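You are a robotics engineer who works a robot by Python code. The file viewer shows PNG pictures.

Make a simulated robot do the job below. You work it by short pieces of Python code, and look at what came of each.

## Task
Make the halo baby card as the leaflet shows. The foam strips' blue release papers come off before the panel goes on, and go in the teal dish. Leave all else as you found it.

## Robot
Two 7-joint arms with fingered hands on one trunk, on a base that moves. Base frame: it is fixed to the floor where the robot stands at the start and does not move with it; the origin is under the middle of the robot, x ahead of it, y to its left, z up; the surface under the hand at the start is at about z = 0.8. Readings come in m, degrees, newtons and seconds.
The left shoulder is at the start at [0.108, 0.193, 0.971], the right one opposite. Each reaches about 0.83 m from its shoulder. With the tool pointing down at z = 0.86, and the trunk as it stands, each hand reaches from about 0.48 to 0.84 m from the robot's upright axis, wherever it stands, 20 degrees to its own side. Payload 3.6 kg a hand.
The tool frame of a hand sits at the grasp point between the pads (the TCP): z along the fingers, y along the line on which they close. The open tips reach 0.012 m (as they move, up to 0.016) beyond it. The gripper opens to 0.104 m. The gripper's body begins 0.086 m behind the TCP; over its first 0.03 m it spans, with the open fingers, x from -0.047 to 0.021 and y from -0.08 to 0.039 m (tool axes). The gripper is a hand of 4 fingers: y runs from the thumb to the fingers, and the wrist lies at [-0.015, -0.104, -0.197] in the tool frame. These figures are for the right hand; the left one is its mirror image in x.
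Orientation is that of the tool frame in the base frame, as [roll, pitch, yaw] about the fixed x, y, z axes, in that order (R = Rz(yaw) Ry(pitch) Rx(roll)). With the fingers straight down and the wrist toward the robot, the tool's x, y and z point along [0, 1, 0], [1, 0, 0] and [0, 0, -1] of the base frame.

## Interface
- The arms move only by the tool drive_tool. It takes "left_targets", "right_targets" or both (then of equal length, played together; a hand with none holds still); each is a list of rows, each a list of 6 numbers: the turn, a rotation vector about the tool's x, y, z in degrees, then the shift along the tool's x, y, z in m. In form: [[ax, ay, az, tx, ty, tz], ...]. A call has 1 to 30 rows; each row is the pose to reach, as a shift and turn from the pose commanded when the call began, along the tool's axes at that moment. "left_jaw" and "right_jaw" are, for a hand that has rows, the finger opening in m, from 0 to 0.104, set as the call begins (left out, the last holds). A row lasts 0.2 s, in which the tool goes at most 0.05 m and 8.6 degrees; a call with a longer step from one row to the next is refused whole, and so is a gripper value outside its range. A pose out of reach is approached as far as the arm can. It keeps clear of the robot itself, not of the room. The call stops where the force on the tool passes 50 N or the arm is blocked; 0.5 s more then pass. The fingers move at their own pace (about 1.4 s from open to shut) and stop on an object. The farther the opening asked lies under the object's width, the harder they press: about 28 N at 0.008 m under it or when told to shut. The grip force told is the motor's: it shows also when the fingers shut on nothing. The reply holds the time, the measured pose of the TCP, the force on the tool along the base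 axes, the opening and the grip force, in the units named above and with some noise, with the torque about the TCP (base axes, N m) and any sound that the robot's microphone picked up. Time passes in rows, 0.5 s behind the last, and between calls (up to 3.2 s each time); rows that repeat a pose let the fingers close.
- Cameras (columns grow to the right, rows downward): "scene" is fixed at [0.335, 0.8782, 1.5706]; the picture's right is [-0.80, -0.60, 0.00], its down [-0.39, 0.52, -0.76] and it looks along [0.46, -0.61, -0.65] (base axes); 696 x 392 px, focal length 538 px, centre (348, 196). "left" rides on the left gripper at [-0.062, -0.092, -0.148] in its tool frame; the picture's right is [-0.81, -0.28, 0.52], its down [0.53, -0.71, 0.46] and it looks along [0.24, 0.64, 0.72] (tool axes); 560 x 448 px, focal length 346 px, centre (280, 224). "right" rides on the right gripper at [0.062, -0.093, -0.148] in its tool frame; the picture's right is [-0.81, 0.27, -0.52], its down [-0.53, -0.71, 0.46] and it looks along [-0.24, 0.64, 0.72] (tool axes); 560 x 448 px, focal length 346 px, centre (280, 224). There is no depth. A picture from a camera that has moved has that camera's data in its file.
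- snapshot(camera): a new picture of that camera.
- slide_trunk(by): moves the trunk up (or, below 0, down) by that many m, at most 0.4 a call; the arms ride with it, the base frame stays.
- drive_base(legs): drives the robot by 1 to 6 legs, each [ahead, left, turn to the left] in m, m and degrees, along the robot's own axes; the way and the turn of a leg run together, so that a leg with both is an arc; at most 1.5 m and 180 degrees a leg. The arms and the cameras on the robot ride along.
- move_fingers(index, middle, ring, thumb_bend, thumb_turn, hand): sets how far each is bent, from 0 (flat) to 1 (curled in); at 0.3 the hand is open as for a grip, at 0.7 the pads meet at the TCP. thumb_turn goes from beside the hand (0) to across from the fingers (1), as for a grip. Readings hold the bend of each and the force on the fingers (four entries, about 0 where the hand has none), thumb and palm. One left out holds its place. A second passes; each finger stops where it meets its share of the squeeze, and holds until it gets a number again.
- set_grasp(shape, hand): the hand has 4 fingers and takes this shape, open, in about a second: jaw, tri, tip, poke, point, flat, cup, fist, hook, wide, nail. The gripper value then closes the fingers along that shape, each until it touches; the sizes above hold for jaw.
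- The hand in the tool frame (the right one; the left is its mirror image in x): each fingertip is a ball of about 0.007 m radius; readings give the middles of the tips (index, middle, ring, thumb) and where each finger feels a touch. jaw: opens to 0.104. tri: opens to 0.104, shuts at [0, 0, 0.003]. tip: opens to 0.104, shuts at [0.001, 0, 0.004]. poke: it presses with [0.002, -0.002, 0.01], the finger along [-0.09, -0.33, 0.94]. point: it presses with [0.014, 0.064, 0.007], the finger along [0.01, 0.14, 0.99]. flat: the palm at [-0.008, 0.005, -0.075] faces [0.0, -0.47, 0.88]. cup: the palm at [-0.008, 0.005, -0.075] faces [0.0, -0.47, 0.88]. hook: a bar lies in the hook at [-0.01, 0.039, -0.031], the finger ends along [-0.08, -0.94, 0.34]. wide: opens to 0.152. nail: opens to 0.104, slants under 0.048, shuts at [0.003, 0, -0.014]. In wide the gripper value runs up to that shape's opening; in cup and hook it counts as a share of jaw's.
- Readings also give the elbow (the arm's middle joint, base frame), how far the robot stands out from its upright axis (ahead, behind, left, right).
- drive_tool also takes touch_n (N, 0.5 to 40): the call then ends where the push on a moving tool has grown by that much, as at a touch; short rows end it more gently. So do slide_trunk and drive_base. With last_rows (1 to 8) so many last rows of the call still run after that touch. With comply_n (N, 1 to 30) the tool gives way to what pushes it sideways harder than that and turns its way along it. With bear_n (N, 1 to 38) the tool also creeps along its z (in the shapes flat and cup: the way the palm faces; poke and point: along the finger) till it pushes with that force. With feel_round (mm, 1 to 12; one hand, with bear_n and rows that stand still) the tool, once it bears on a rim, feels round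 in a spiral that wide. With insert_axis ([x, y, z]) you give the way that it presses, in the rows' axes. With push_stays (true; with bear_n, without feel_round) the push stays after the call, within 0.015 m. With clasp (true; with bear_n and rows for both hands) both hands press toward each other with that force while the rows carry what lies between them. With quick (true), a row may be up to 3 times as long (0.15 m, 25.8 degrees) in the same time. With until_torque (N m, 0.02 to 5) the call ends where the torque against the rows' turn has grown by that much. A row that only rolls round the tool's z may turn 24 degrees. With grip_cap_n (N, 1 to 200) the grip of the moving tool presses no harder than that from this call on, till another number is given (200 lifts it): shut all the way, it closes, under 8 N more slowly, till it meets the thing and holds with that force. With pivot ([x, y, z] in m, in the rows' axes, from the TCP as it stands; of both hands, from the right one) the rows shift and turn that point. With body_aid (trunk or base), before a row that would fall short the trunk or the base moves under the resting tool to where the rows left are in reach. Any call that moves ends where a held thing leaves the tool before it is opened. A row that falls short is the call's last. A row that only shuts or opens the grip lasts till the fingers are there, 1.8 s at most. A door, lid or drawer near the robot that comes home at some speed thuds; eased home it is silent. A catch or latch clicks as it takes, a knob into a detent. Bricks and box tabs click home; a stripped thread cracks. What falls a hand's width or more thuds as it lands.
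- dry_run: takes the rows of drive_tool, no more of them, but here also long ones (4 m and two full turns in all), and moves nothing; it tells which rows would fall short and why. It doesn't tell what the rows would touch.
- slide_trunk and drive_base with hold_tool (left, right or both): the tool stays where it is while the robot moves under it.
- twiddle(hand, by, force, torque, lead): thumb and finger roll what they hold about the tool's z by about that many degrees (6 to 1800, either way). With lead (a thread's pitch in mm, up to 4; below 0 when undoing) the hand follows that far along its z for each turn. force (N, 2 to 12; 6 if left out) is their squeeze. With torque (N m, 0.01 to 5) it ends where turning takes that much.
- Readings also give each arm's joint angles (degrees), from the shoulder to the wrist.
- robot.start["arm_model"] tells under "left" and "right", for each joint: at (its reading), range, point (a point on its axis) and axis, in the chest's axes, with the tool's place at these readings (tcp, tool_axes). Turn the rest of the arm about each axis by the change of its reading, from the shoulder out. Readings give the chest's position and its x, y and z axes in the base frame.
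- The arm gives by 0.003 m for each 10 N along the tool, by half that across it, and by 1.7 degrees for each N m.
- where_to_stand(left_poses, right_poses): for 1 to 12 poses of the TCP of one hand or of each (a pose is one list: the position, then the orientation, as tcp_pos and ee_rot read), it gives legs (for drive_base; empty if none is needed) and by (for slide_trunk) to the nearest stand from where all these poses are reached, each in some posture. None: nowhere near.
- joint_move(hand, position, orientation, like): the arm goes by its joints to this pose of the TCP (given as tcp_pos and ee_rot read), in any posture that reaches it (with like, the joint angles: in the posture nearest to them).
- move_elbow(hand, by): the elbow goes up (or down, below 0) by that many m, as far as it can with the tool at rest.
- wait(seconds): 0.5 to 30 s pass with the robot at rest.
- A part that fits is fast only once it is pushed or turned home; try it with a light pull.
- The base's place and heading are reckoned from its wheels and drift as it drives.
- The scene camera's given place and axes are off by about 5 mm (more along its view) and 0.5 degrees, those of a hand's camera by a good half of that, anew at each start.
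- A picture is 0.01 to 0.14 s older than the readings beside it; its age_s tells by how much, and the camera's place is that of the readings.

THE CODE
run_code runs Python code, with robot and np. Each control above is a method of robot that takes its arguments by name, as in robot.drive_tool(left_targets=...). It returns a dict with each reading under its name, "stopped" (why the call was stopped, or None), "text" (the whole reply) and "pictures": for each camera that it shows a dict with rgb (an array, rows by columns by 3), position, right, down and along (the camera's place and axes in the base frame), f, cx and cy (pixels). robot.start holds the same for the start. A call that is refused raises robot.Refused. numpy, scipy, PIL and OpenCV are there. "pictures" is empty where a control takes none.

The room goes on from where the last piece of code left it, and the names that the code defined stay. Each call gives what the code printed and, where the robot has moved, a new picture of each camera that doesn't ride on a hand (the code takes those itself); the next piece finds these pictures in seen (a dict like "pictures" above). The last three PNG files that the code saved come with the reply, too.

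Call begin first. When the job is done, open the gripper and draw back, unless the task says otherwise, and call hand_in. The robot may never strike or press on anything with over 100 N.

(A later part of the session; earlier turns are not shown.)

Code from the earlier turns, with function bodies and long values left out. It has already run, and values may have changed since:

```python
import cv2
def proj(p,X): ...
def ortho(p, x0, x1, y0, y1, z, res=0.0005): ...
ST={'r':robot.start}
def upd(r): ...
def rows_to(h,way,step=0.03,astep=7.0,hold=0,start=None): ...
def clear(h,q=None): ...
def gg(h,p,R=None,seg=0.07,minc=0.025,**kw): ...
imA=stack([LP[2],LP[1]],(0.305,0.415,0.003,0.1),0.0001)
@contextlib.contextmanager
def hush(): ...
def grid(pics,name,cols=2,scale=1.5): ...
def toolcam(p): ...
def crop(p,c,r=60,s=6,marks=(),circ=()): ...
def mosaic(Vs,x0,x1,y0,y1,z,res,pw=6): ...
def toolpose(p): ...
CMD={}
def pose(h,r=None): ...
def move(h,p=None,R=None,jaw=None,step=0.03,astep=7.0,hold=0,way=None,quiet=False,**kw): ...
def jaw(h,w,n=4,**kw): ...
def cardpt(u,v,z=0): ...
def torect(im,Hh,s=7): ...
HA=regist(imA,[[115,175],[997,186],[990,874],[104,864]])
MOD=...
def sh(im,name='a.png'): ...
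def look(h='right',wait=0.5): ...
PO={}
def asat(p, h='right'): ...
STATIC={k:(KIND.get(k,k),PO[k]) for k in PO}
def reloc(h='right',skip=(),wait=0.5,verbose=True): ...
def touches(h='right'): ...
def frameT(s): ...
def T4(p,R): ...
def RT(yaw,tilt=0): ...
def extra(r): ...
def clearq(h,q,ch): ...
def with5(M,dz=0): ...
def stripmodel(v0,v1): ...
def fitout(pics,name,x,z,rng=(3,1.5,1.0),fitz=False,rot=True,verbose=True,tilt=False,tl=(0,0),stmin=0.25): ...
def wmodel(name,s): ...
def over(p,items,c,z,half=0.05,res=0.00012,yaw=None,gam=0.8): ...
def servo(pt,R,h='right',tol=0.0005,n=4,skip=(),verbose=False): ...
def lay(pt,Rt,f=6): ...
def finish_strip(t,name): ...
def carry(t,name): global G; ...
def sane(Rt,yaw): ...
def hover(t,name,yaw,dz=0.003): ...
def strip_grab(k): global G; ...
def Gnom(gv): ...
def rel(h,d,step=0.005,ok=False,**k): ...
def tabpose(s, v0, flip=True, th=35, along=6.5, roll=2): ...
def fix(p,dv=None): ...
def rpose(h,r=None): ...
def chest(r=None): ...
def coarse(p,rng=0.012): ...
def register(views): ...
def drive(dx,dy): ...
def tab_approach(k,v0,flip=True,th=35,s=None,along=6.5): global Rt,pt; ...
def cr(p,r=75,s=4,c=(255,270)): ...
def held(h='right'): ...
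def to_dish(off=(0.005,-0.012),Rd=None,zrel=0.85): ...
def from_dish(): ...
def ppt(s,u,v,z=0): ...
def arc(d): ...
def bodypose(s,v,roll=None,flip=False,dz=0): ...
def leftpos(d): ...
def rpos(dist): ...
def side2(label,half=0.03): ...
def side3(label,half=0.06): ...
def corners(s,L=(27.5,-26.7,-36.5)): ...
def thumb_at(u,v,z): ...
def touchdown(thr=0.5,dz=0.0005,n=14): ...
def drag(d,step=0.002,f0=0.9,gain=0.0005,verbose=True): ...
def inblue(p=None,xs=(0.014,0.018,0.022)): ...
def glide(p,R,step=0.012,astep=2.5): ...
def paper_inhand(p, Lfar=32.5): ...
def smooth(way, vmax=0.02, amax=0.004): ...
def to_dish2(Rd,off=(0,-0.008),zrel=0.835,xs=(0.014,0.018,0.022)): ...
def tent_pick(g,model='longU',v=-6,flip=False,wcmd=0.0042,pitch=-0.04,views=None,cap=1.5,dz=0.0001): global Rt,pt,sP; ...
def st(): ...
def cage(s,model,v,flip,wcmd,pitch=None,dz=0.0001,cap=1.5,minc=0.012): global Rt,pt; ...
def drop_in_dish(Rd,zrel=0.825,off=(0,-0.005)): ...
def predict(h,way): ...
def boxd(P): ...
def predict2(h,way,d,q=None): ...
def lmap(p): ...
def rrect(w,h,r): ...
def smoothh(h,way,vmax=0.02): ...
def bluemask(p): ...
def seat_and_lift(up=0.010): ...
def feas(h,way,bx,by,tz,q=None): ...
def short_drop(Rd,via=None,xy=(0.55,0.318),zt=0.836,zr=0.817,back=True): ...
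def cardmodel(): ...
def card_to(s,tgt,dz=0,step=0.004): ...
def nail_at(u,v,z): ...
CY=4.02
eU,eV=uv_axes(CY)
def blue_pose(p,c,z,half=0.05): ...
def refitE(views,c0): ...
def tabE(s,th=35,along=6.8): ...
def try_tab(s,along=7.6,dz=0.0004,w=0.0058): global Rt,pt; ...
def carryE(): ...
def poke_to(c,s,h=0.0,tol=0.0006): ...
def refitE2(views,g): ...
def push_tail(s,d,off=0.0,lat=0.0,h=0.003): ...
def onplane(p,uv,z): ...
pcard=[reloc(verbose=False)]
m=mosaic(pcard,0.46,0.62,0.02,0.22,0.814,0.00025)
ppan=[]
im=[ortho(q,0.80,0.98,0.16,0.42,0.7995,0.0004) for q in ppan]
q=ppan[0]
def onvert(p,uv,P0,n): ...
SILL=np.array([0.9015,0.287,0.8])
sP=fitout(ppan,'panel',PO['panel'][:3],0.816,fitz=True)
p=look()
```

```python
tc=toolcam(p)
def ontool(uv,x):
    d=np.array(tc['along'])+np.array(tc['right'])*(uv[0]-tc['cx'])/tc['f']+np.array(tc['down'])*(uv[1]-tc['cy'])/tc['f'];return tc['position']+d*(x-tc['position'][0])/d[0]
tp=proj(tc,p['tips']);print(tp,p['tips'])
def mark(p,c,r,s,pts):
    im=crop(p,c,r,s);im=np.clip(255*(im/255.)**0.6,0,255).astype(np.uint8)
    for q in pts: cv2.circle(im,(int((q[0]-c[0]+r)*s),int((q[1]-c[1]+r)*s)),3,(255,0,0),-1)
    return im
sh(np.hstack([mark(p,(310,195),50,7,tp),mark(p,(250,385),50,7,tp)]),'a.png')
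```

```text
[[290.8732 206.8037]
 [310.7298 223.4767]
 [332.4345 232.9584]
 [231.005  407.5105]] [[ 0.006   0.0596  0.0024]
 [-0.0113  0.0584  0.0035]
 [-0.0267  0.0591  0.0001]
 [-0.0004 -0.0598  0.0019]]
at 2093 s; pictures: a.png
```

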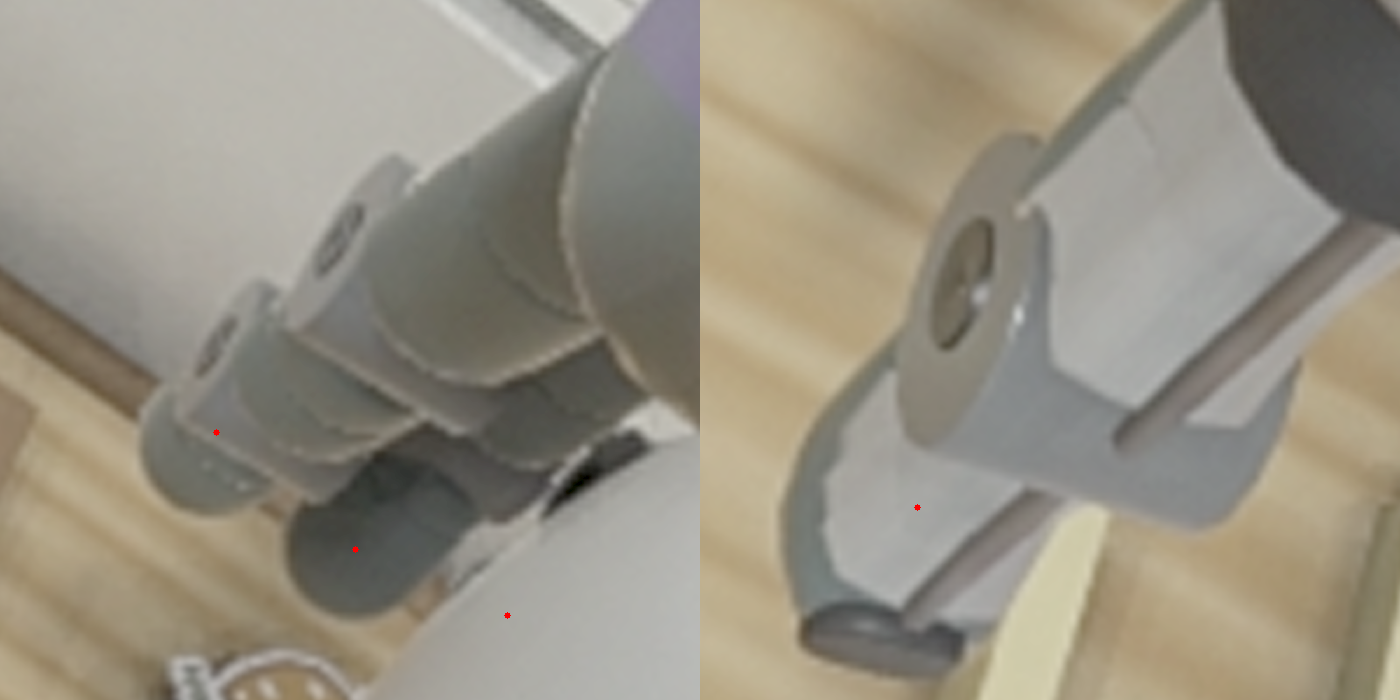

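```python
def unc(xy,c,r=50,s=7): return (xy[0]/s+c[0]-r,xy[1]/s+c[1]-r)
for nm,xy,c,xs in [('idx DIP',(215,345),(310,195),(0.013,0.015,0.017)),('idx PIP',(338,238),(310,195),(0.014,0.016,0.018)),('th IP',(262,283),(250,385),(0.007,0.009,0.011))]:
    for x in xs: print(nm,ontool(unc(xy,c),x).round(4))
```

```text
idx DIP [ 0.013   0.0567 -0.0091]
idx DIP [ 0.015   0.0502 -0.015 ]
idx DIP [ 0.017   0.0437 -0.021 ]
idx PIP [ 0.014   0.0514 -0.0308]
idx PIP [ 0.016   0.045  -0.0359]
idx PIP [ 0.018   0.0386 -0.0411]
th IP [ 0.007  -0.0515 -0.0118]
th IP [ 0.009  -0.0531 -0.017 ]
th IP [ 0.011  -0.0547 -0.0222]
at 2093 s; pictures: none, as the robot has not moved
```

```python
Rp=RT(sP[2]);gP=np.array([sP[0],sP[1],0.8165])-0.003*eU
def dry(p,R,h='right'):
    t=robot.dry_run(**{h+'_targets':rows_to(h,[(np.array(p),R)],step=0.04,astep=10)[-30:]})['text'];return t.split('\n')[0][:300]
print(dry(gP+[0,0,0.03],Rp));print(dry(gP,Rp));print(dry(cardpt(-3,0,0.823),RT(CY)))
predict('right',[(gP+[0,0,0.05],Rp),(gP,Rp),(gP+[-0.02,0,0.03],Rp),(cardpt(-3,0,0.85),RT(CY)),(cardpt(-3,0,0.823),RT(CY))])
```

```text
right hand would fall short: row 4 (row 4: the arm is stretched; short by 0.018 m and 0.0 degrees; the last pose is in reach with the trunk moved by -0.1 m; with body_aid the robot looks for a place from which the rows are in reach)
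right hand would fall short: row 4 (row 4: the arm is stretched; short by 0.023 m and 0.0 degrees; the last pose is in reach with the trunk moved by -0.1 m; with body_aid the robot looks for a place from which the rows are in reach)
every row is in reach
[0.815 0.29  0.866] err 0.0244 clear 0.105 elbow [0.432 0.156 1.08 ] [117. -12. -83.  25.  58. -58.  39.]
[0.815 0.29  0.816] err 0.0269 clear 0.086 elbow [0.428 0.156 1.047] [ 117.  -11. -110.   25.   80.  -48.   44.]
[0.795 0.29  0.846] err 0.0164 clear 0.099 elbow [0.431 0.157 1.07 ] [117. -20. -90.   5.  74. -51.  26.]
[0.537 0.12  0.813] err 0.2488 clear 0.100 elbow [0.431 0.146 1.037] [ 115.  -20. -144.    5.  125.  -73.   23.]
[0.537 0.12  0.813] err 0.2488 clear 0.100 elbow [0.431 0.146 1.037] [ 115.  -20. -144.    5.  125.  -73.   23.]
at 2093 s; pictures: scene
```

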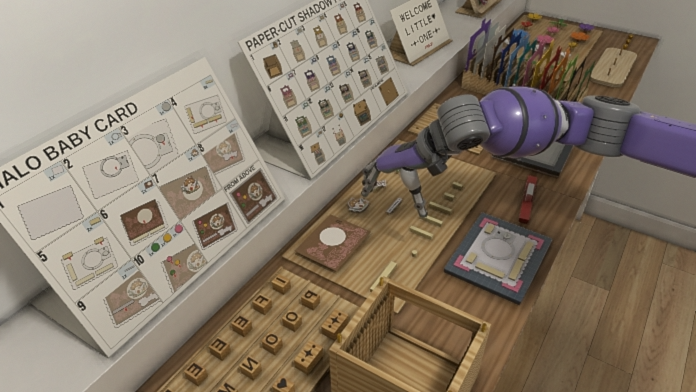

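```python
wayP=[([0.72,0.22,0.90],Rp),(gP+[0,0,0.04],Rp),(gP,Rp),(gP+[-0.03,0,0.03],Rp),(cardpt(-3,0,0.85),RT(CY)),(cardpt(-3,0,0.823),RT(CY))]
q0=np.array([110,20,-85,70,50,-50,40.])
for bx,by,tz in [(0.06,0.22,0.128),(0.06,0.22,0.06),(0.06,0.22,0.02),(0.06,0.28,0.10),(0.06,0.28,0.06),(0.06,0.33,0.10),(0.06,0.33,0.06),(0.08,0.30,0.10),(0.08,0.35,0.12)]:
    print(bx,by,tz,feas('right',wayP,bx,by,tz))
print(ST['r']['right_joint angles'])
```

```text
0.06 0.22 0.128 ['0.000/0.14/el77', '0.024/0.10/el5', '0.032/0.08/el5', '0.008/0.09/el8', '0.246/0.09/el5', '0.246/0.09/el5']
0.06 0.22 0.06 ['0.000/0.14/el79', '0.013/0.10/el16', '0.011/0.08/el16', '0.000/0.09/el42', '0.000/0.21/el134', '0.000/0.21/el134']
0.06 0.22 0.02 ['0.000/0.14/el80', '0.000/0.10/el17', '0.000/0.09/el23', '0.000/0.09/el46', '0.000/0.21/el136', '0.000/0.21/el136']
0.06 0.28 0.1 ['0.000/0.14/el84', '0.000/0.10/el31', '0.000/0.09/el29', '0.000/0.09/el52', '0.000/0.21/el133', '0.000/0.21/el133']
0.06 0.28 0.06 ['0.000/0.14/el85', '0.000/0.10/el37', '0.000/0.09/el37', '0.000/0.09/el55', '0.000/0.21/el135', '0.000/0.21/el135']
0.06 0.33 0.1 ['0.000/0.14/el87', '0.000/0.10/el43', '0.000/0.09/el41', '0.000/0.09/el59', '0.000/0.21/el132', '0.000/0.21/el132']
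0.06 0.33 0.06 ['0.000/0.14/el88', '0.000/0.10/el47', '0.000/0.09/el47', '0.000/0.09/el62', '0.000/0.21/el135', '0.000/0.21/el135']
0.08 0.3 0.1 ['0.000/0.14/el91', '0.000/0.10/el50', '0.000/0.09/el48', '0.000/0.09/el64', '0.000/0.21/el137', '0.000/0.21/el137']
0.08 0.35 0.12 ['0.000/0.14/el93', '0.000/0.10/el54', '0.000/0.09/el52', '0.000/0.09/el67', '0.000/0.21/el134', '0.000/0.21/el134']
[113.3, 15.2, -71.7, 78.4, 47.3, -81.7, 54.1]
at 2093 s; pictures: none, as the robot has not moved
```

```python
with hush(): assert gg('right',[0.60,0.03,0.98],RT(10),seg=0.1)
drive(0.003,0.09)
r=upd(robot.slide_trunk(by=-0.04));CMD.clear();print(r['trunk travel left (down, up)'],r['stopped'])
register([([0.57,0.06,0.92],RT(10)),([0.58,0.09,0.88],RT(35))])
print(dry(gP+[0,0,0.03],Rp));print(dry(gP,Rp));print(dry(cardpt(-3,0,0.823),RT(CY)))
predict('right',wayP)
```

```text
[0.0633, 0.306, 0.3] None
[-0.288, 0.248] None
coarse [0.001 0.    0.   ] fine [ 0.5 -0.8 -0.1] [ 0.07 -0.13 -0.06]
coarse [ 0.001 -0.001  0.   ] fine [ 0.4 -1.1 -0.9] [ 0.09 -0.15 -0.15]
OFF [ 0.0014 -0.0013  0.    ] [ 0.      0.     -0.4529]
camfit n 2111 d [ 1.23 -2.16 -0.68  0.03 -0.15 -0.66] sd [0.14 0.19 0.16] tool [0.5805 0.0896 0.8793] cmd [0.581  0.0898 0.8795]
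every row is in reach
every row is in reach
every row is in reach
[0.72 0.22 0.9 ] err 0.0000 clear 0.137 elbow [0.438 0.014 0.963] [102.  23. -48.  89.  39. -93.  40.]
[0.815 0.29  0.856] err 0.0000 clear 0.102 elbow [0.465 0.127 0.999] [110.   2. -52.  46.  34. -72.  31.]
[0.815 0.29  0.816] err 0.0000 clear 0.085 elbow [0.461 0.128 0.98 ] [107.   2. -53.  45.  33. -68.  31.]
[0.785 0.29  0.846] err 0.0000 clear 0.084 elbow [0.458 0.099 0.971] [105.   7. -53.  61.  33. -78.  37.]
[0.537 0.12  0.813] err 0.0000 clear 0.090 elbow [ 0.287 -0.136  0.923] [ 72.  57. -40. 136.  41. -89.  54.]
[0.537 0.12  0.813] err 0.0000 clear 0.209 elbow [ 0.287 -0.136  0.923] [ 72.  57. -40. 136.  41. -89.  54.]
at 2104 s; pictures: scene
```

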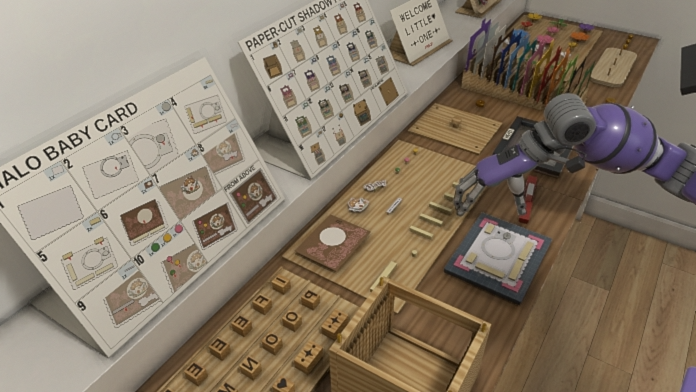

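```python
def cpt(u,v,z): a=cardpt(u,v,0);a[2]=z;return a
with hush(): assert gg('right',[0.72,0.22,0.90],Rp,seg=0.1)
assert gg('right',gP+[-0.012,0,0.06],Rp,seg=0.05)
p=reloc()
assert gg('right',gP+[-0.002,0,0.025],Rp,seg=0.02)
p=servo(gP+[0,0,0.018],Rp,verbose=True);touches()
def tipsw(p):
    a,A=toolpose(p);return a+p['tips']@A.T
def tiprep(p,s):
    T=frameT(s);return ((tipsw(p)-T[:3,3])@T[:3,:3]*1000).round(1)
print(tiprep(p,sP));sh(p['rgb'],'a.png')
```

```text
right pos [0.7985, 0.2973, 0.8753] rot [-179.8, 0.0, 94.7] F [0.5, -0.3, 0.4] w 0.1021 gf 0.1 ff [0.1, 0.0, 0.1, 0.0, 0.0, 0.0] el [0.4634, 0.1223, 0.9982] stop None
clear 0.109
camfit n 368 d [-0.49  0.33  0.89 -0.61 -0.65  0.04] sd [0.26 0.27 0.39] tool [0.8008 0.2899 0.8758] cmd [0.8029 0.2901 0.8761]
right pos [0.8121, 0.2974, 0.8429] rot [179.8, 0.2, 94.4] F [-1.1, -0.7, 0.5] w 0.1021 gf 0.0 ff [0.0, 0.0, 0.0, 0.1, 0.1, 0.0] el [0.46, 0.1316, 0.9877] stop None
clear 0.094
camfit n 339 d [-0.47  0.62  1.47 -1.12  0.02 -1.05] sd [0.21 0.25 0.34] tool [0.8177 0.2907 0.8349] cmd [0.8152 0.2903 0.8345]
camfit n 352 d [-0.41  0.43  1.57 -1.22  0.92  0.22] sd [0.21 0.25 0.33] tool [0.8162 0.2893 0.8346] cmd [0.8162 0.2905 0.8346]
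camfit n 332 d [-0.29  0.58  1.69 -1.56  1.05 -0.75] sd [0.22 0.25 0.37] tool [0.815  0.2909 0.8344] cmd [0.8156 0.2899 0.8345]
camfit n 338 d [-0.29  0.5   1.62 -0.79  0.96 -1.08] sd [0.22 0.25 0.36] tool [0.8151 0.2905 0.8347] cmd [0.8151 0.2905 0.8345]
servo err mm [-0.16  0.2   0.21] its 3
w 0.1021 gf 0.1 ff [0.0, 0.0, 0.0, 0.0, 0.1, 0.0] touch None tips [[0.006, 0.0596, 0.0024], [-0.0004, -0.0598, 0.0019]] F [0.4, -0.6, -0.1] None
[[ -9.1  59.5  16.2]
 [  8.2  58.2  15.2]
 [ 23.6  58.9  18.7]
 [ -2.9 -59.9  17. ]]
at 2115 s; pictures: scene, a.png
```

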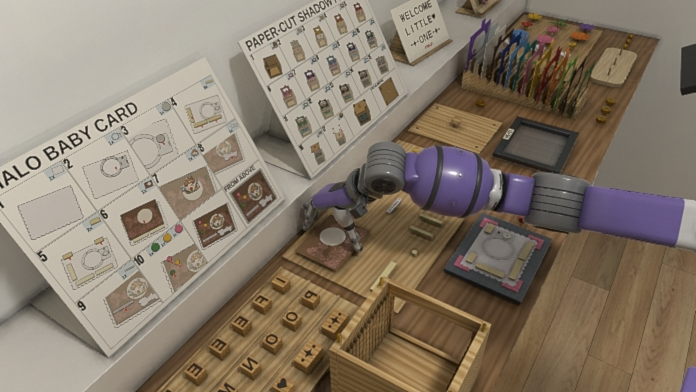

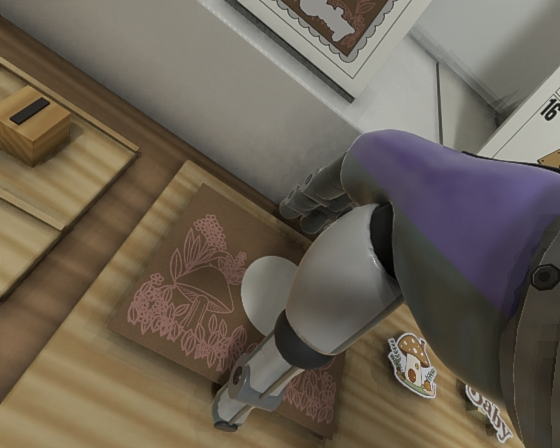

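```python
print(MOD['panel'][:,:2].min(0),MOD['panel'][:,:2].max(0))
gP1=gP+0.0005*eV
for dz in (0.010,0.006,0.004,0.002,0.001):
    r=move('right',gP1+[0,0,dz],Rp,step=0.003,quiet=True);print(dz,r['right_force'],r['right_finger forces'],r.get('right_touch'))
    if max(r['right_finger forces'])>0.6: break
p=reloc();print(tiprep(p,sP));touches()
sh(np.hstack([mark(p,(300,215),50,7,[]),mark(p,(240,390),50,7,[])]),'a.png')
```

```text
[-63.   -49.25] [63.   49.25]
0.01 [-0.5, -0.6, 0.8] [0.0, 0.0, 0.0, 0.0, 0.1, 0.0] None
0.006 [0.1, 0.0, -1.1] [0.1, 0.1, 0.0, 0.0, 0.0, 0.0] None
0.004 [1.1, -0.4, -0.3] [0.1, 0.1, 0.0, 0.1, 0.0, 0.1] None
0.002 [-0.3, 0.2, -0.4] [0.1, 0.1, 0.1, 0.0, 0.1, 0.0] None
0.001 [0.3, 0.2, 0.2] [0.0, 0.0, 0.0, 0.0, 0.1, 0.0] None
camfit n 331 d [-0.55  0.5   1.71 -1.22  0.55  0.09] sd [0.19 0.22 0.26] tool [0.8161 0.2898 0.8172] cmd [0.8157 0.2903 0.8175]
[[ -8.4  60.5  -0.8]
 [  8.9  59.3  -1.9]
 [ 24.3  59.9   1.5]
 [ -2.  -58.9  -0.9]]
w 0.1021 gf 0.1 ff [0.0, 0.0, 0.1, 0.0, 0.0, 0.0] touch None tips [[0.006, 0.0596, 0.0024], [-0.0004, -0.0598, 0.0019]] F [-0.1, 0.1, -0.2] None
at 2118 s; pictures: scene, a.png
```

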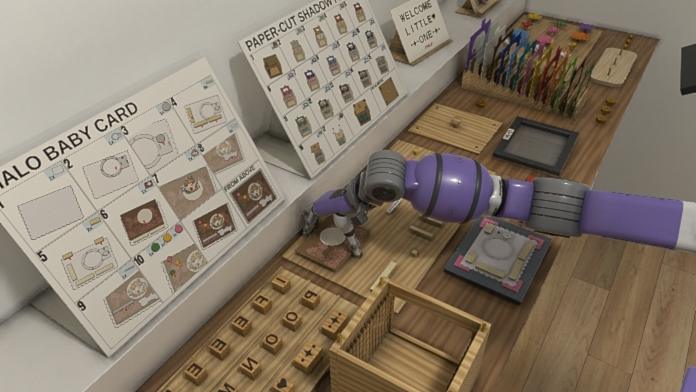

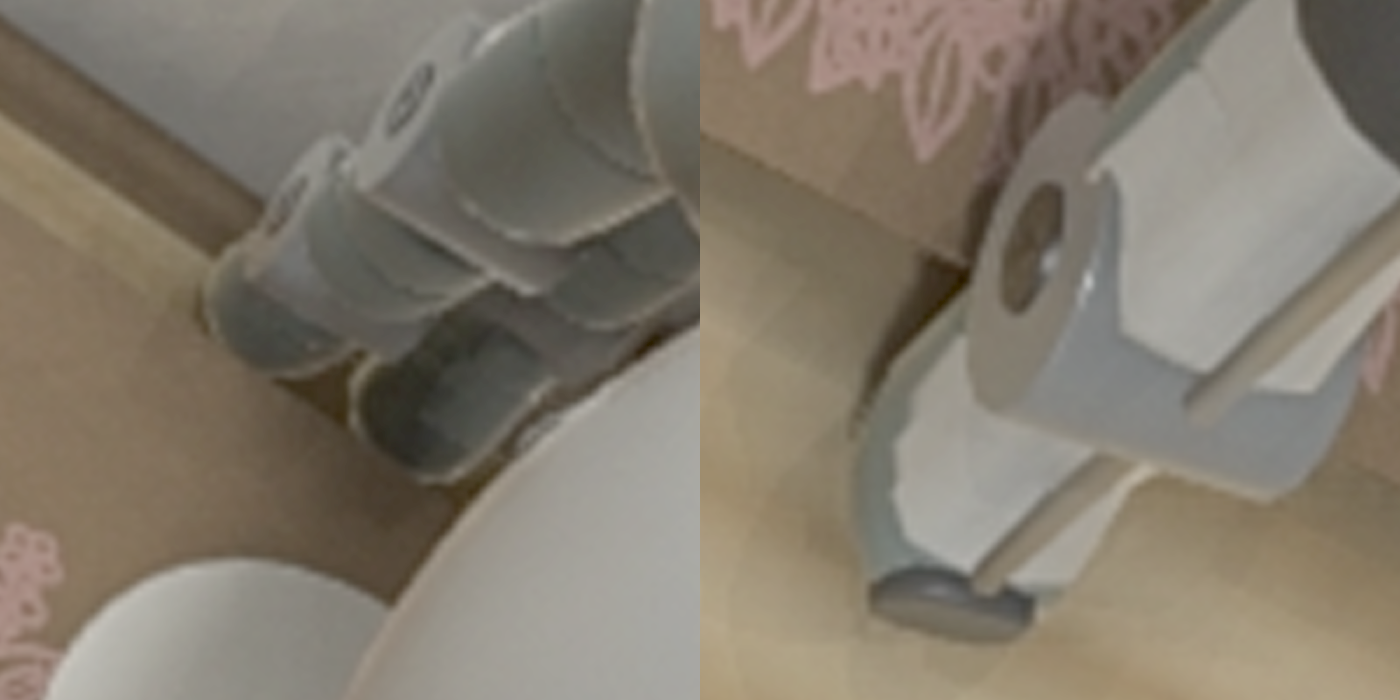

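```python
pc,Rc=pose('right')
r=move('right',pc+[0,0,-0.0007],Rp,quiet=True);print(r['right_force'],r['right_finger forces'])
r=jaw('right',0.09,n=8,grip_cap_n=3)
def tall():
    r=ST['r'];print('w',r['right_grip_width'],'gf',r['right_grip_force'],'ff',r['right_finger forces'],'F',r['right_force'],'\n touch',r.get('right_touch'),'\n tips',r['right_fingertips'],r['stopped'])
tall();upd(robot.wait(seconds=1));tall()
pg0=reloc();print(tiprep(pg0,sP))
sh(np.hstack([mark(pg0,(300,215),50,7,[]),mark(pg0,(240,390),50,7,[])]),'a.png')
```

```text
[0.1, -0.7, 1.0] [0.0, 0.0, 0.0, 0.1, 0.1, 0.0]
w 0.093 gf 2.7 ff [3.1, 0.4, 1.3, 0.0, 4.4, 0.1] F [0.4, 0.1, 1.8] 
 touch [[0.0061, 0.0493, 0.0007], [-0.0087, 0.0546, 0.0092], [-0.0285, 0.0498, 0.0008], [0.001, -0.0505, 0.001]] 
 tips [[0.0061, 0.0555, 0.0033], [-0.0113, 0.0559, 0.0037], [-0.0285, 0.0534, 0.0004], [-0.0007, -0.0562, 0.0025]] None
w 0.0918 gf 3.4 ff [2.8, 0.6, 1.0, 0.0, 3.9, 0.0] F [0.3, 0.5, 0.9] 
 touch [[0.0053, 0.0489, 0.0005], [-0.0078, 0.0571, 0.0101], [-0.0282, 0.0493, 0.0014], [0.0007, -0.0499, 0.0]] 
 tips [[0.0061, 0.0555, 0.0033], [-0.0113, 0.0559, 0.0037], [-0.0285, 0.0534, 0.0004], [-0.0007, -0.0562, 0.0025]] None
camfit n 323 d [-0.56  0.43  1.94 -1.91  0.42  0.36] sd [0.2  0.23 0.29] tool [0.8154 0.2896 0.8173] cmd [0.8161 0.2898 0.8165]
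[[ -8.4  55.7  -1.6]
 [  9.   56.1  -2. ]
 [ 26.2  53.5   1.3]
 [ -1.6 -56.   -1.5]]
at 2122 s; pictures: scene, a.png
```

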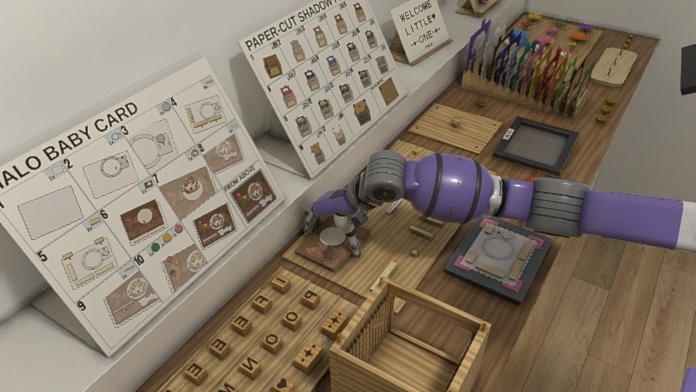

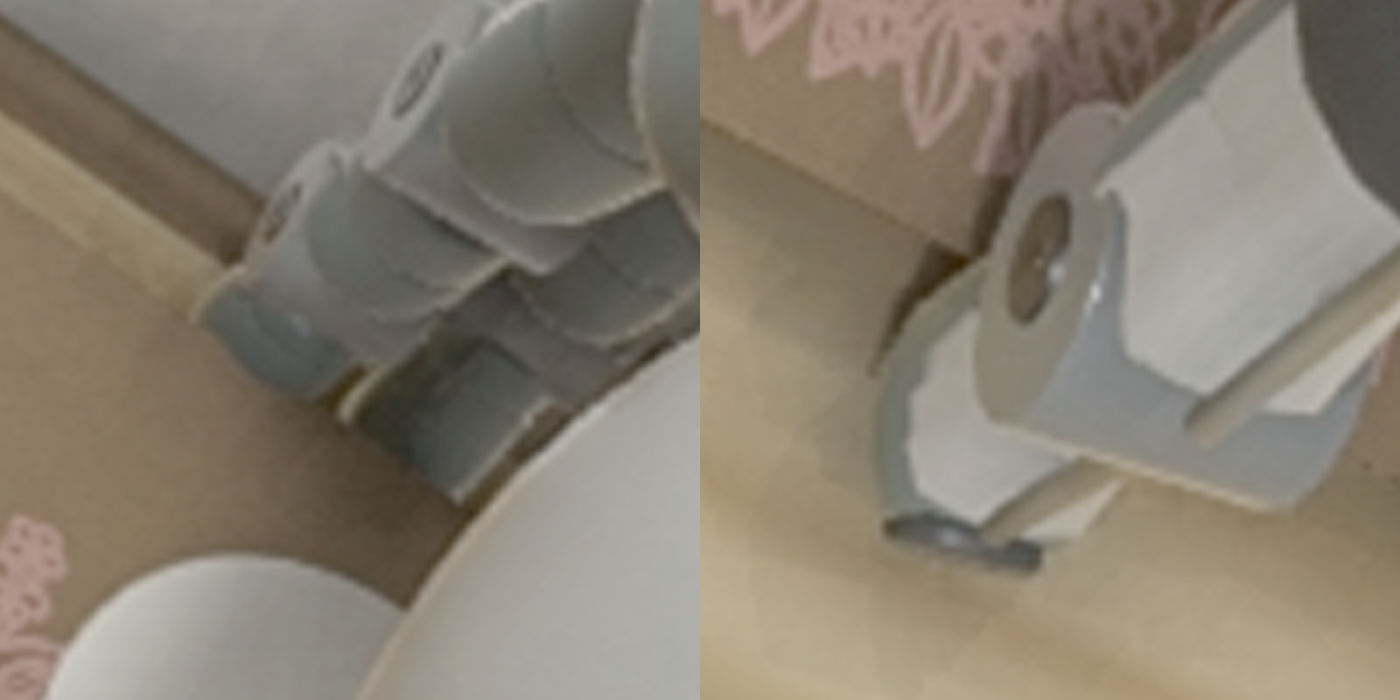

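```python
STATIC_panel=STATIC.pop('panel')
def pin(p,g=None):
    # panel pose in tool frame from one picture
    q=asat(p);pc,Rc=pose('right')
    with hush(): s=fitout(q,'panel',[*(pc+0.003*eU)[:2],sP[2]] if g is None else g[:3],pc[2]-0.001,fitz=True,tilt=True)
    Gx=np.linalg.inv(T4(pc,Rc))@frameT(s);return Gx,s
G,s=pin(pg0);print('on risers',(G[:3,3]*1000).round(2),s.round(4))
pc,Rc=pose('right')
r=move('right',pc+[0,0,0.005],Rp,step=0.0015,quiet=True);tall()
ims=[]
for k in range(4):
    q=look(wait=0 if k==0 else 2.5);G,s=pin(q);print(ST['r']['clock'],(G[:3,3]*1000).round(2),s.round(4));tall();ims.append(mark(q,(300,215),50,4,[]))
sh(np.hstack(ims),'a.png');sh(q['rgb'],'b.png')
```

```text
on risers [-2.39 -0.28  1.35] [0.8153 0.2872 3.5661 0.8159 0.0089 0.006 ]
w 0.0918 gf 3.2 ff [2.6, 0.1, 1.0, 0.0, 3.7, 0.1] F [-0.4, 0.4, 0.1] 
 touch [[0.0063, 0.0493, 0.0007], None, [-0.027, 0.0491, 0.0017], [-0.0007, -0.0493, 0.0009]] 
 tips [[0.0063, 0.054, 0.0041], [-0.0113, 0.0559, 0.0037], [-0.0285, 0.0534, 0.0004], [-0.0007, -0.0562, 0.0025]] None
2123.6 [-2.77  0.34  3.57] [0.816  0.2869 4.1537 0.8187 0.0035 0.0224]
w 0.0918 gf 3.2 ff [2.6, 0.1, 1.0, 0.0, 3.7, 0.1] F [-0.4, 0.4, 0.1] 
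 touch [[0.0063, 0.0493, 0.0007], None, [-0.027, 0.0491, 0.0017], [-0.0007, -0.0493, 0.0009]] 
 tips [[0.0063, 0.054, 0.0041], [-0.0113, 0.0559, 0.0037], [-0.0285, 0.0534, 0.0004], [-0.0007, -0.0562, 0.0025]] None
2126.1 [-2.14 -1.56  3.73] [0.814  0.2874 2.2672 0.8185 0.0696 0.0675]
w 0.0936 gf 2.9 ff [2.2, 0.0, 0.6, 0.0, 2.8, 0.0] F [0.1, -0.3, 1.7] 
 touch [[0.0059, 0.0476, 0.0], None, [-0.0276, 0.0483, 0.0008], [-0.0001, -0.0509, 0.0083]] 
 tips [[0.0055, 0.0536, 0.0038], [-0.0113, 0.0559, 0.0037], [-0.0285, 0.0534, 0.0004], [-0.0001, -0.0547, 0.0032]] None
2128.6 [-1.59  2.23  3.1 ] [ 0.8178  0.2882  2.3929  0.8192  0.0306 -0.0228]
w 0.0936 gf 2.7 ff [2.0, 0.1, 0.5, 0.0, 2.7, 0.0] F [-1.3, 1.3, 1.9] 
 touch [[0.006, 0.0469, 0.0009], None, [-0.0269, 0.0484, -0.0007], [0.0, -0.0512, 0.0086]] 
 tips [[0.0059, 0.0544, 0.0037], [-0.0113, 0.0559, 0.0037], [-0.0272, 0.0545, -0.0001], [-0.0001, -0.0547, 0.0032]] None
2131.1 [-1.96 -1.65  4.07] [0.8139 0.2876 2.7432 0.8182 0.0708 0.0682]
w 0.0931 gf 3.2 ff [2.0, 0.1, 0.5, 0.0, 2.7, 0.1] F [0.4, 0.4, 1.5] 
 touch [[0.0066, 0.0478, 0.0017], None, [-0.0271, 0.0482, 0.0011], [0.0002, -0.0515, 0.0091]] 
 tips [[0.0059, 0.0544, 0.0037], [-0.0113, 0.0559, 0.0037], [-0.0272, 0.0545, -0.0001], [-0.0001, -0.0547, 0.0032]] None
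at 2131 s; pictures: scene, a.png, b.png
```

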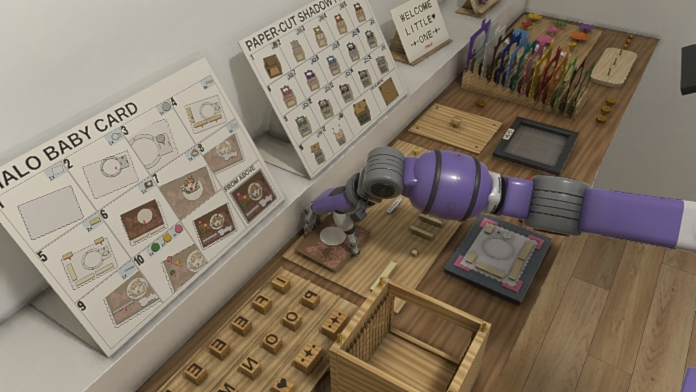

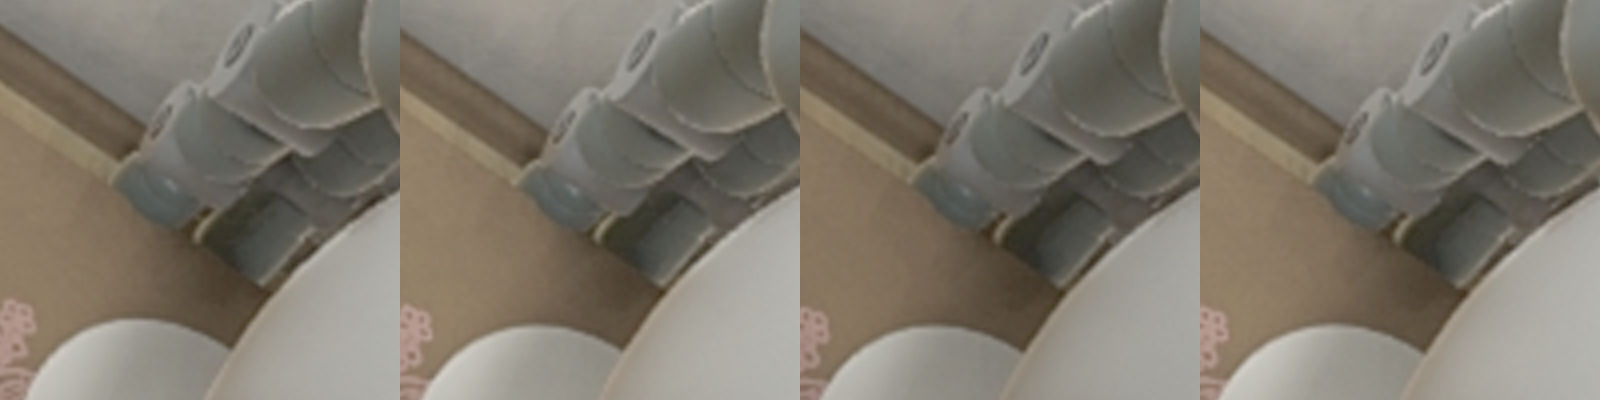

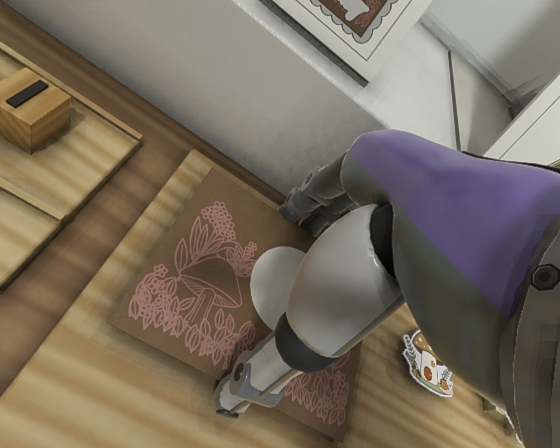

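```python
pc,Rc=pose('right')
r=move('right',pc+[0,0,-0.003],Rp,step=0.001,quiet=True);tall()
r=jaw('right',0.104,n=6,grip_cap_n=200);tall()
r=move('right',pc+[0,0,0.03],Rp,step=0.006,quiet=True)
with hush(): assert gg('right',[0.78,0.25,0.89],RT(10),seg=0.1)
pp1=reloc()
sP=fitout([pp1],'panel',sP[:3],0.8159);print(sP);STATIC['panel']=('panel',sP)
with hush(): assert gg('right',[0.68,0.18,0.93],Rp,seg=0.1)
SW=[]
for b in (0.0,0.1,0.2,0.3,0.4,0.5,0.6):
    r=upd(robot.move_fingers(index=b,middle=b,ring=b,thumb_bend=b,thumb_turn=1.0,hand='right'));q=look(wait=0.5);SW.append(q);print(b,ST['r']['right_fingertips'])
grid([np.clip(255*(q['rgb'][130:448,130:420]/255.)**0.6,0,255).astype(np.uint8) for q in SW],'a.png',4,1.5)
```

```text
w 0.0934 gf 2.8 ff [2.6, 0.1, 0.1, 0.1, 3.7, 0.1] F [-0.3, -0.5, 3.3] 
 touch [[0.0071, 0.0472, -0.0063], None, None, [-0.0002, -0.051, 0.0066]] 
 tips [[0.0059, 0.0544, 0.0037], [-0.0113, 0.0559, 0.0037], [-0.0266, 0.0543, 0.0004], [-0.0001, -0.0547, 0.0032]] None
w 0.0947 gf 0.1 ff [0.1, 0.0, 0.1, 0.0, 0.0, 0.1] F [0.2, 0.7, 0.1] 
 touch None 
 tips [[0.0048, 0.058, 0.0031], [-0.0112, 0.0592, 0.0031], [-0.0275, 0.0596, 0.0019], [0.0008, -0.0595, 0.001]] None
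camfit n 122 d [ 0.09  0.18 -0.03 -0.74  0.22 -0.38] sd [0.42 0.63 0.71] tool [0.781  0.2511 0.8893] cmd [0.7806 0.2503 0.8903]
fit panel [0.8139 0.2872 3.7618 0.8159] n 555 med 0.20
[0.8139 0.2872 3.7618 0.8159]
0.0 [[0.0116, 0.0966, -0.024], [-0.0108, 0.1051, -0.0186], [-0.0323, 0.0976, -0.0221], [0.0013, -0.0804, -0.0077]]
0.1 [[0.0101, 0.0863, -0.0133], [-0.0112, 0.0914, -0.0077], [-0.0302, 0.0872, -0.0141], [0.001, -0.0755, -0.005]]
0.2 [[0.008, 0.0731, -0.0046], [-0.0104, 0.0762, 0.0014], [-0.0294, 0.074, -0.0057], [-0.0002, -0.0684, -0.0016]]
0.3 [[0.0059, 0.0545, 0.0049], [-0.0107, 0.0599, 0.0044], [-0.0267, 0.0603, 0.0004], [0.0005, -0.0598, 0.0007]]
0.4 [[0.006, 0.0497, 0.004], [-0.0118, 0.0469, 0.0042], [-0.0275, 0.0463, 0.0001], [-0.0002, -0.0465, 0.0035]]
0.5 [[0.0063, 0.0328, 0.0036], [-0.0116, 0.0329, 0.0039], [-0.027, 0.0343, 0.0004], [-0.0003, -0.0338, 0.0032]]
0.6 [[0.0062, 0.0199, 0.0043], [-0.0108, 0.0194, 0.0042], [-0.0273, 0.0209, -0.0004], [0.0004, -0.0212, 0.0027]]
at 2152 s; pictures: scene, a.png
```

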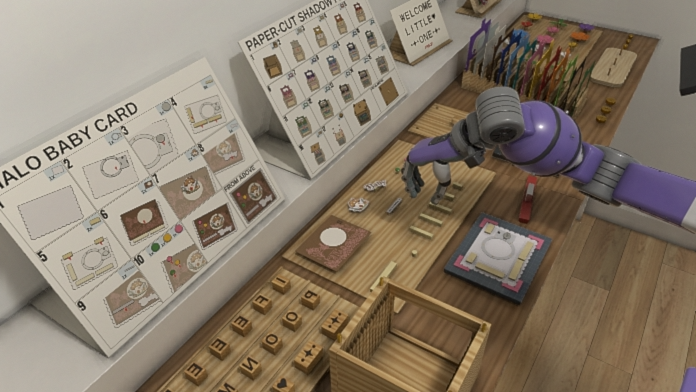

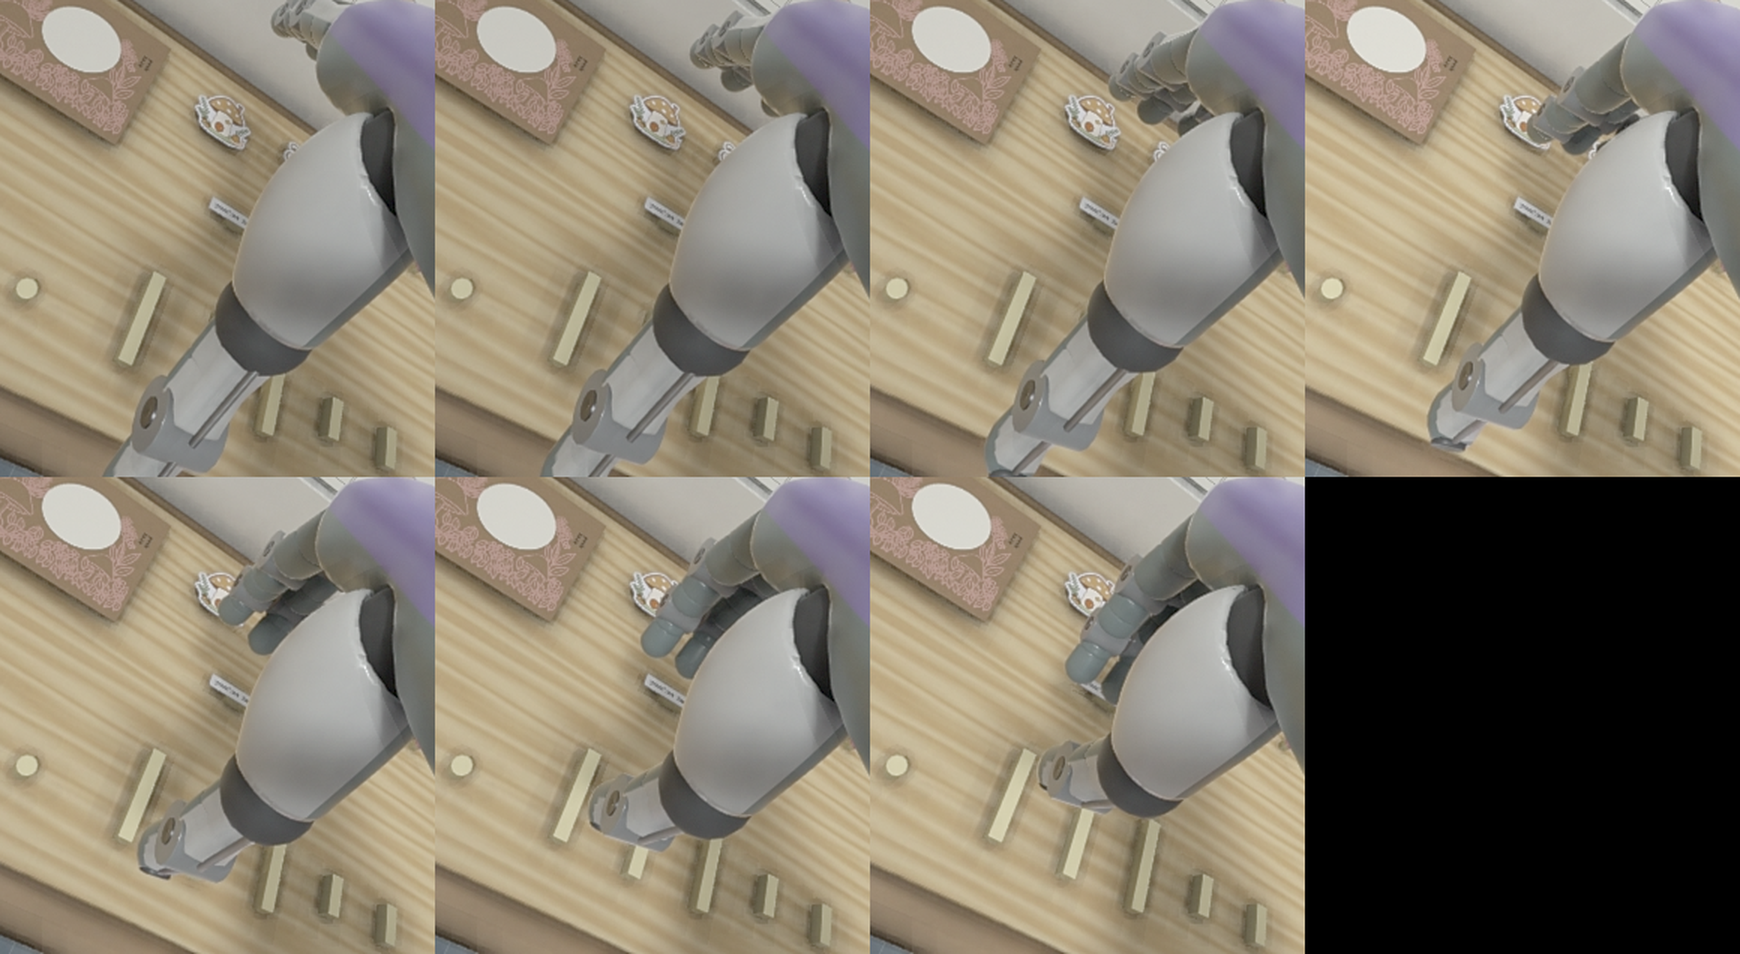

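```python
uvT=[(229.3,404.7),(233.3,402),(236,392),(237.3,380),(242,366),(248,347.3),(256,324)]
for x in (0.008,0.009,0.010,0.011,0.012,0.013):
    out=[]
    for q,uv in zip(SW,uvT):
        d=(q['tips'][3]-ontool(uv,x+0*q['tips'][3][0]))[1:]*1000;out.append('%4.1f/%3.0f'%(np.hypot(*d),np.degrees(np.arctan2(-d[0],d[1]))))
    print(x,out)
sh(np.vstack([np.hstack([mark(q,tuple(int(v) for v in proj(tc,q['tips'][0])+[12,-12]),40,5,proj(tc,q['tips'][:1])) for q in SW[k:k+3]]) for k in (1,4)]),'a.png')
print([tuple(int(v) for v in proj(tc,q['tips'][0])+[12,-12]) for q in SW])
```

```text
0.008 ['19.2/ 62', '19.3/ 41', '19.5/ 28', '17.5/ 18', '19.3/ -7', '19.4/-21', '19.3/-27']
0.009 ['20.0/ 55', '20.9/ 36', '21.5/ 24', '19.8/ 14', '21.9/ -8', '22.2/-21', '22.2/-26']
0.01 ['21.1/ 48', '22.7/ 31', '23.6/ 20', '22.1/ 10', '24.6/ -9', '25.0/-21', '25.1/-26']
0.011 ['22.5/ 42', '24.6/ 26', '25.7/ 16', '24.5/  7', '27.3/-10', '27.8/-21', '27.9/-26']
0.012 ['24.1/ 37', '26.6/ 23', '28.0/ 14', '27.0/  5', '30.0/-11', '30.5/-21', '30.8/-26']
0.013 ['25.8/ 33', '28.7/ 20', '30.3/ 11', '29.5/  3', '32.7/-12', '33.3/-21', '33.7/-26']
[(332, 131), (321, 151), (311, 173), (298, 202), (297, 206), (289, 226), (282, 243)]
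at 2152 s; pictures: a.png
```

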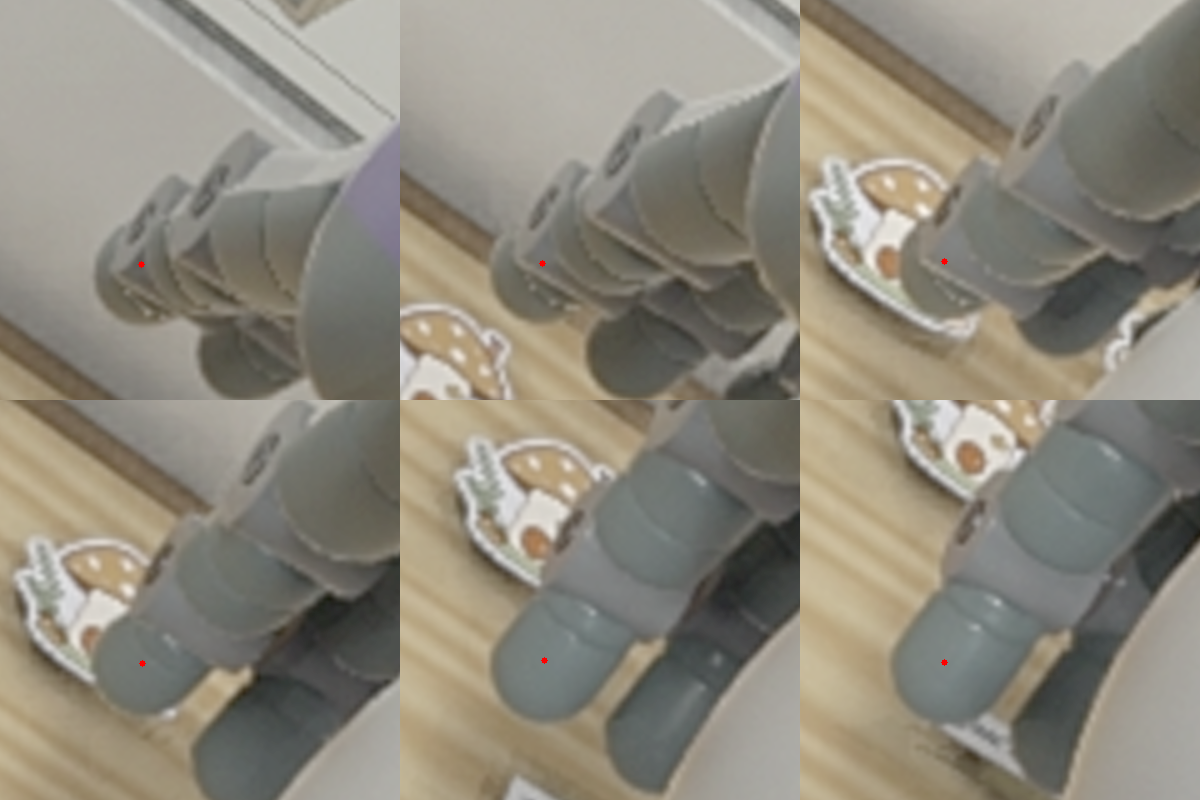

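```python
uvI=[(309,155.4),(299.6,174.6),(287.6,203),(288.6,199.6),(283.4,212),(275.2,228)]
for dx in (0.005,0.006,0.007,0.008,0.009):
    out=[]
    for q,uv,xt in zip(SW[1:],uvI,(0.0094,0.0078,0.006,0.006,0.006,0.006)):
        d=(q['tips'][0]-ontool(uv,xt+dx))[1:]*1000;out.append('%4.1f/%3.0f'%(np.hypot(*d),np.degrees(np.arctan2(d[0],d[1]))))
    print(dx,out)
```

```text
0.005 [' 5.7/  7', ' 6.3/-16', ' 8.5/ -1', '11.0/-51', '15.8/-68', '16.4/-78']
0.006 [' 9.7/ 28', ' 9.2/ 12', '11.9/ 15', '11.3/-28', '14.7/-52', '14.9/-64']
0.007 ['14.3/ 37', '13.2/ 25', '15.7/ 23', '13.2/-10', '14.9/-36', '14.3/-48']
0.008 ['19.1/ 41', '17.5/ 32', '19.7/ 28', '16.0/  3', '16.1/-21', '14.9/-33']
0.009 ['23.9/ 44', '22.0/ 36', '23.8/ 31', '19.4/ 12', '18.3/ -9', '16.6/-19']
at 2152 s; pictures: none, as the robot has not moved
```

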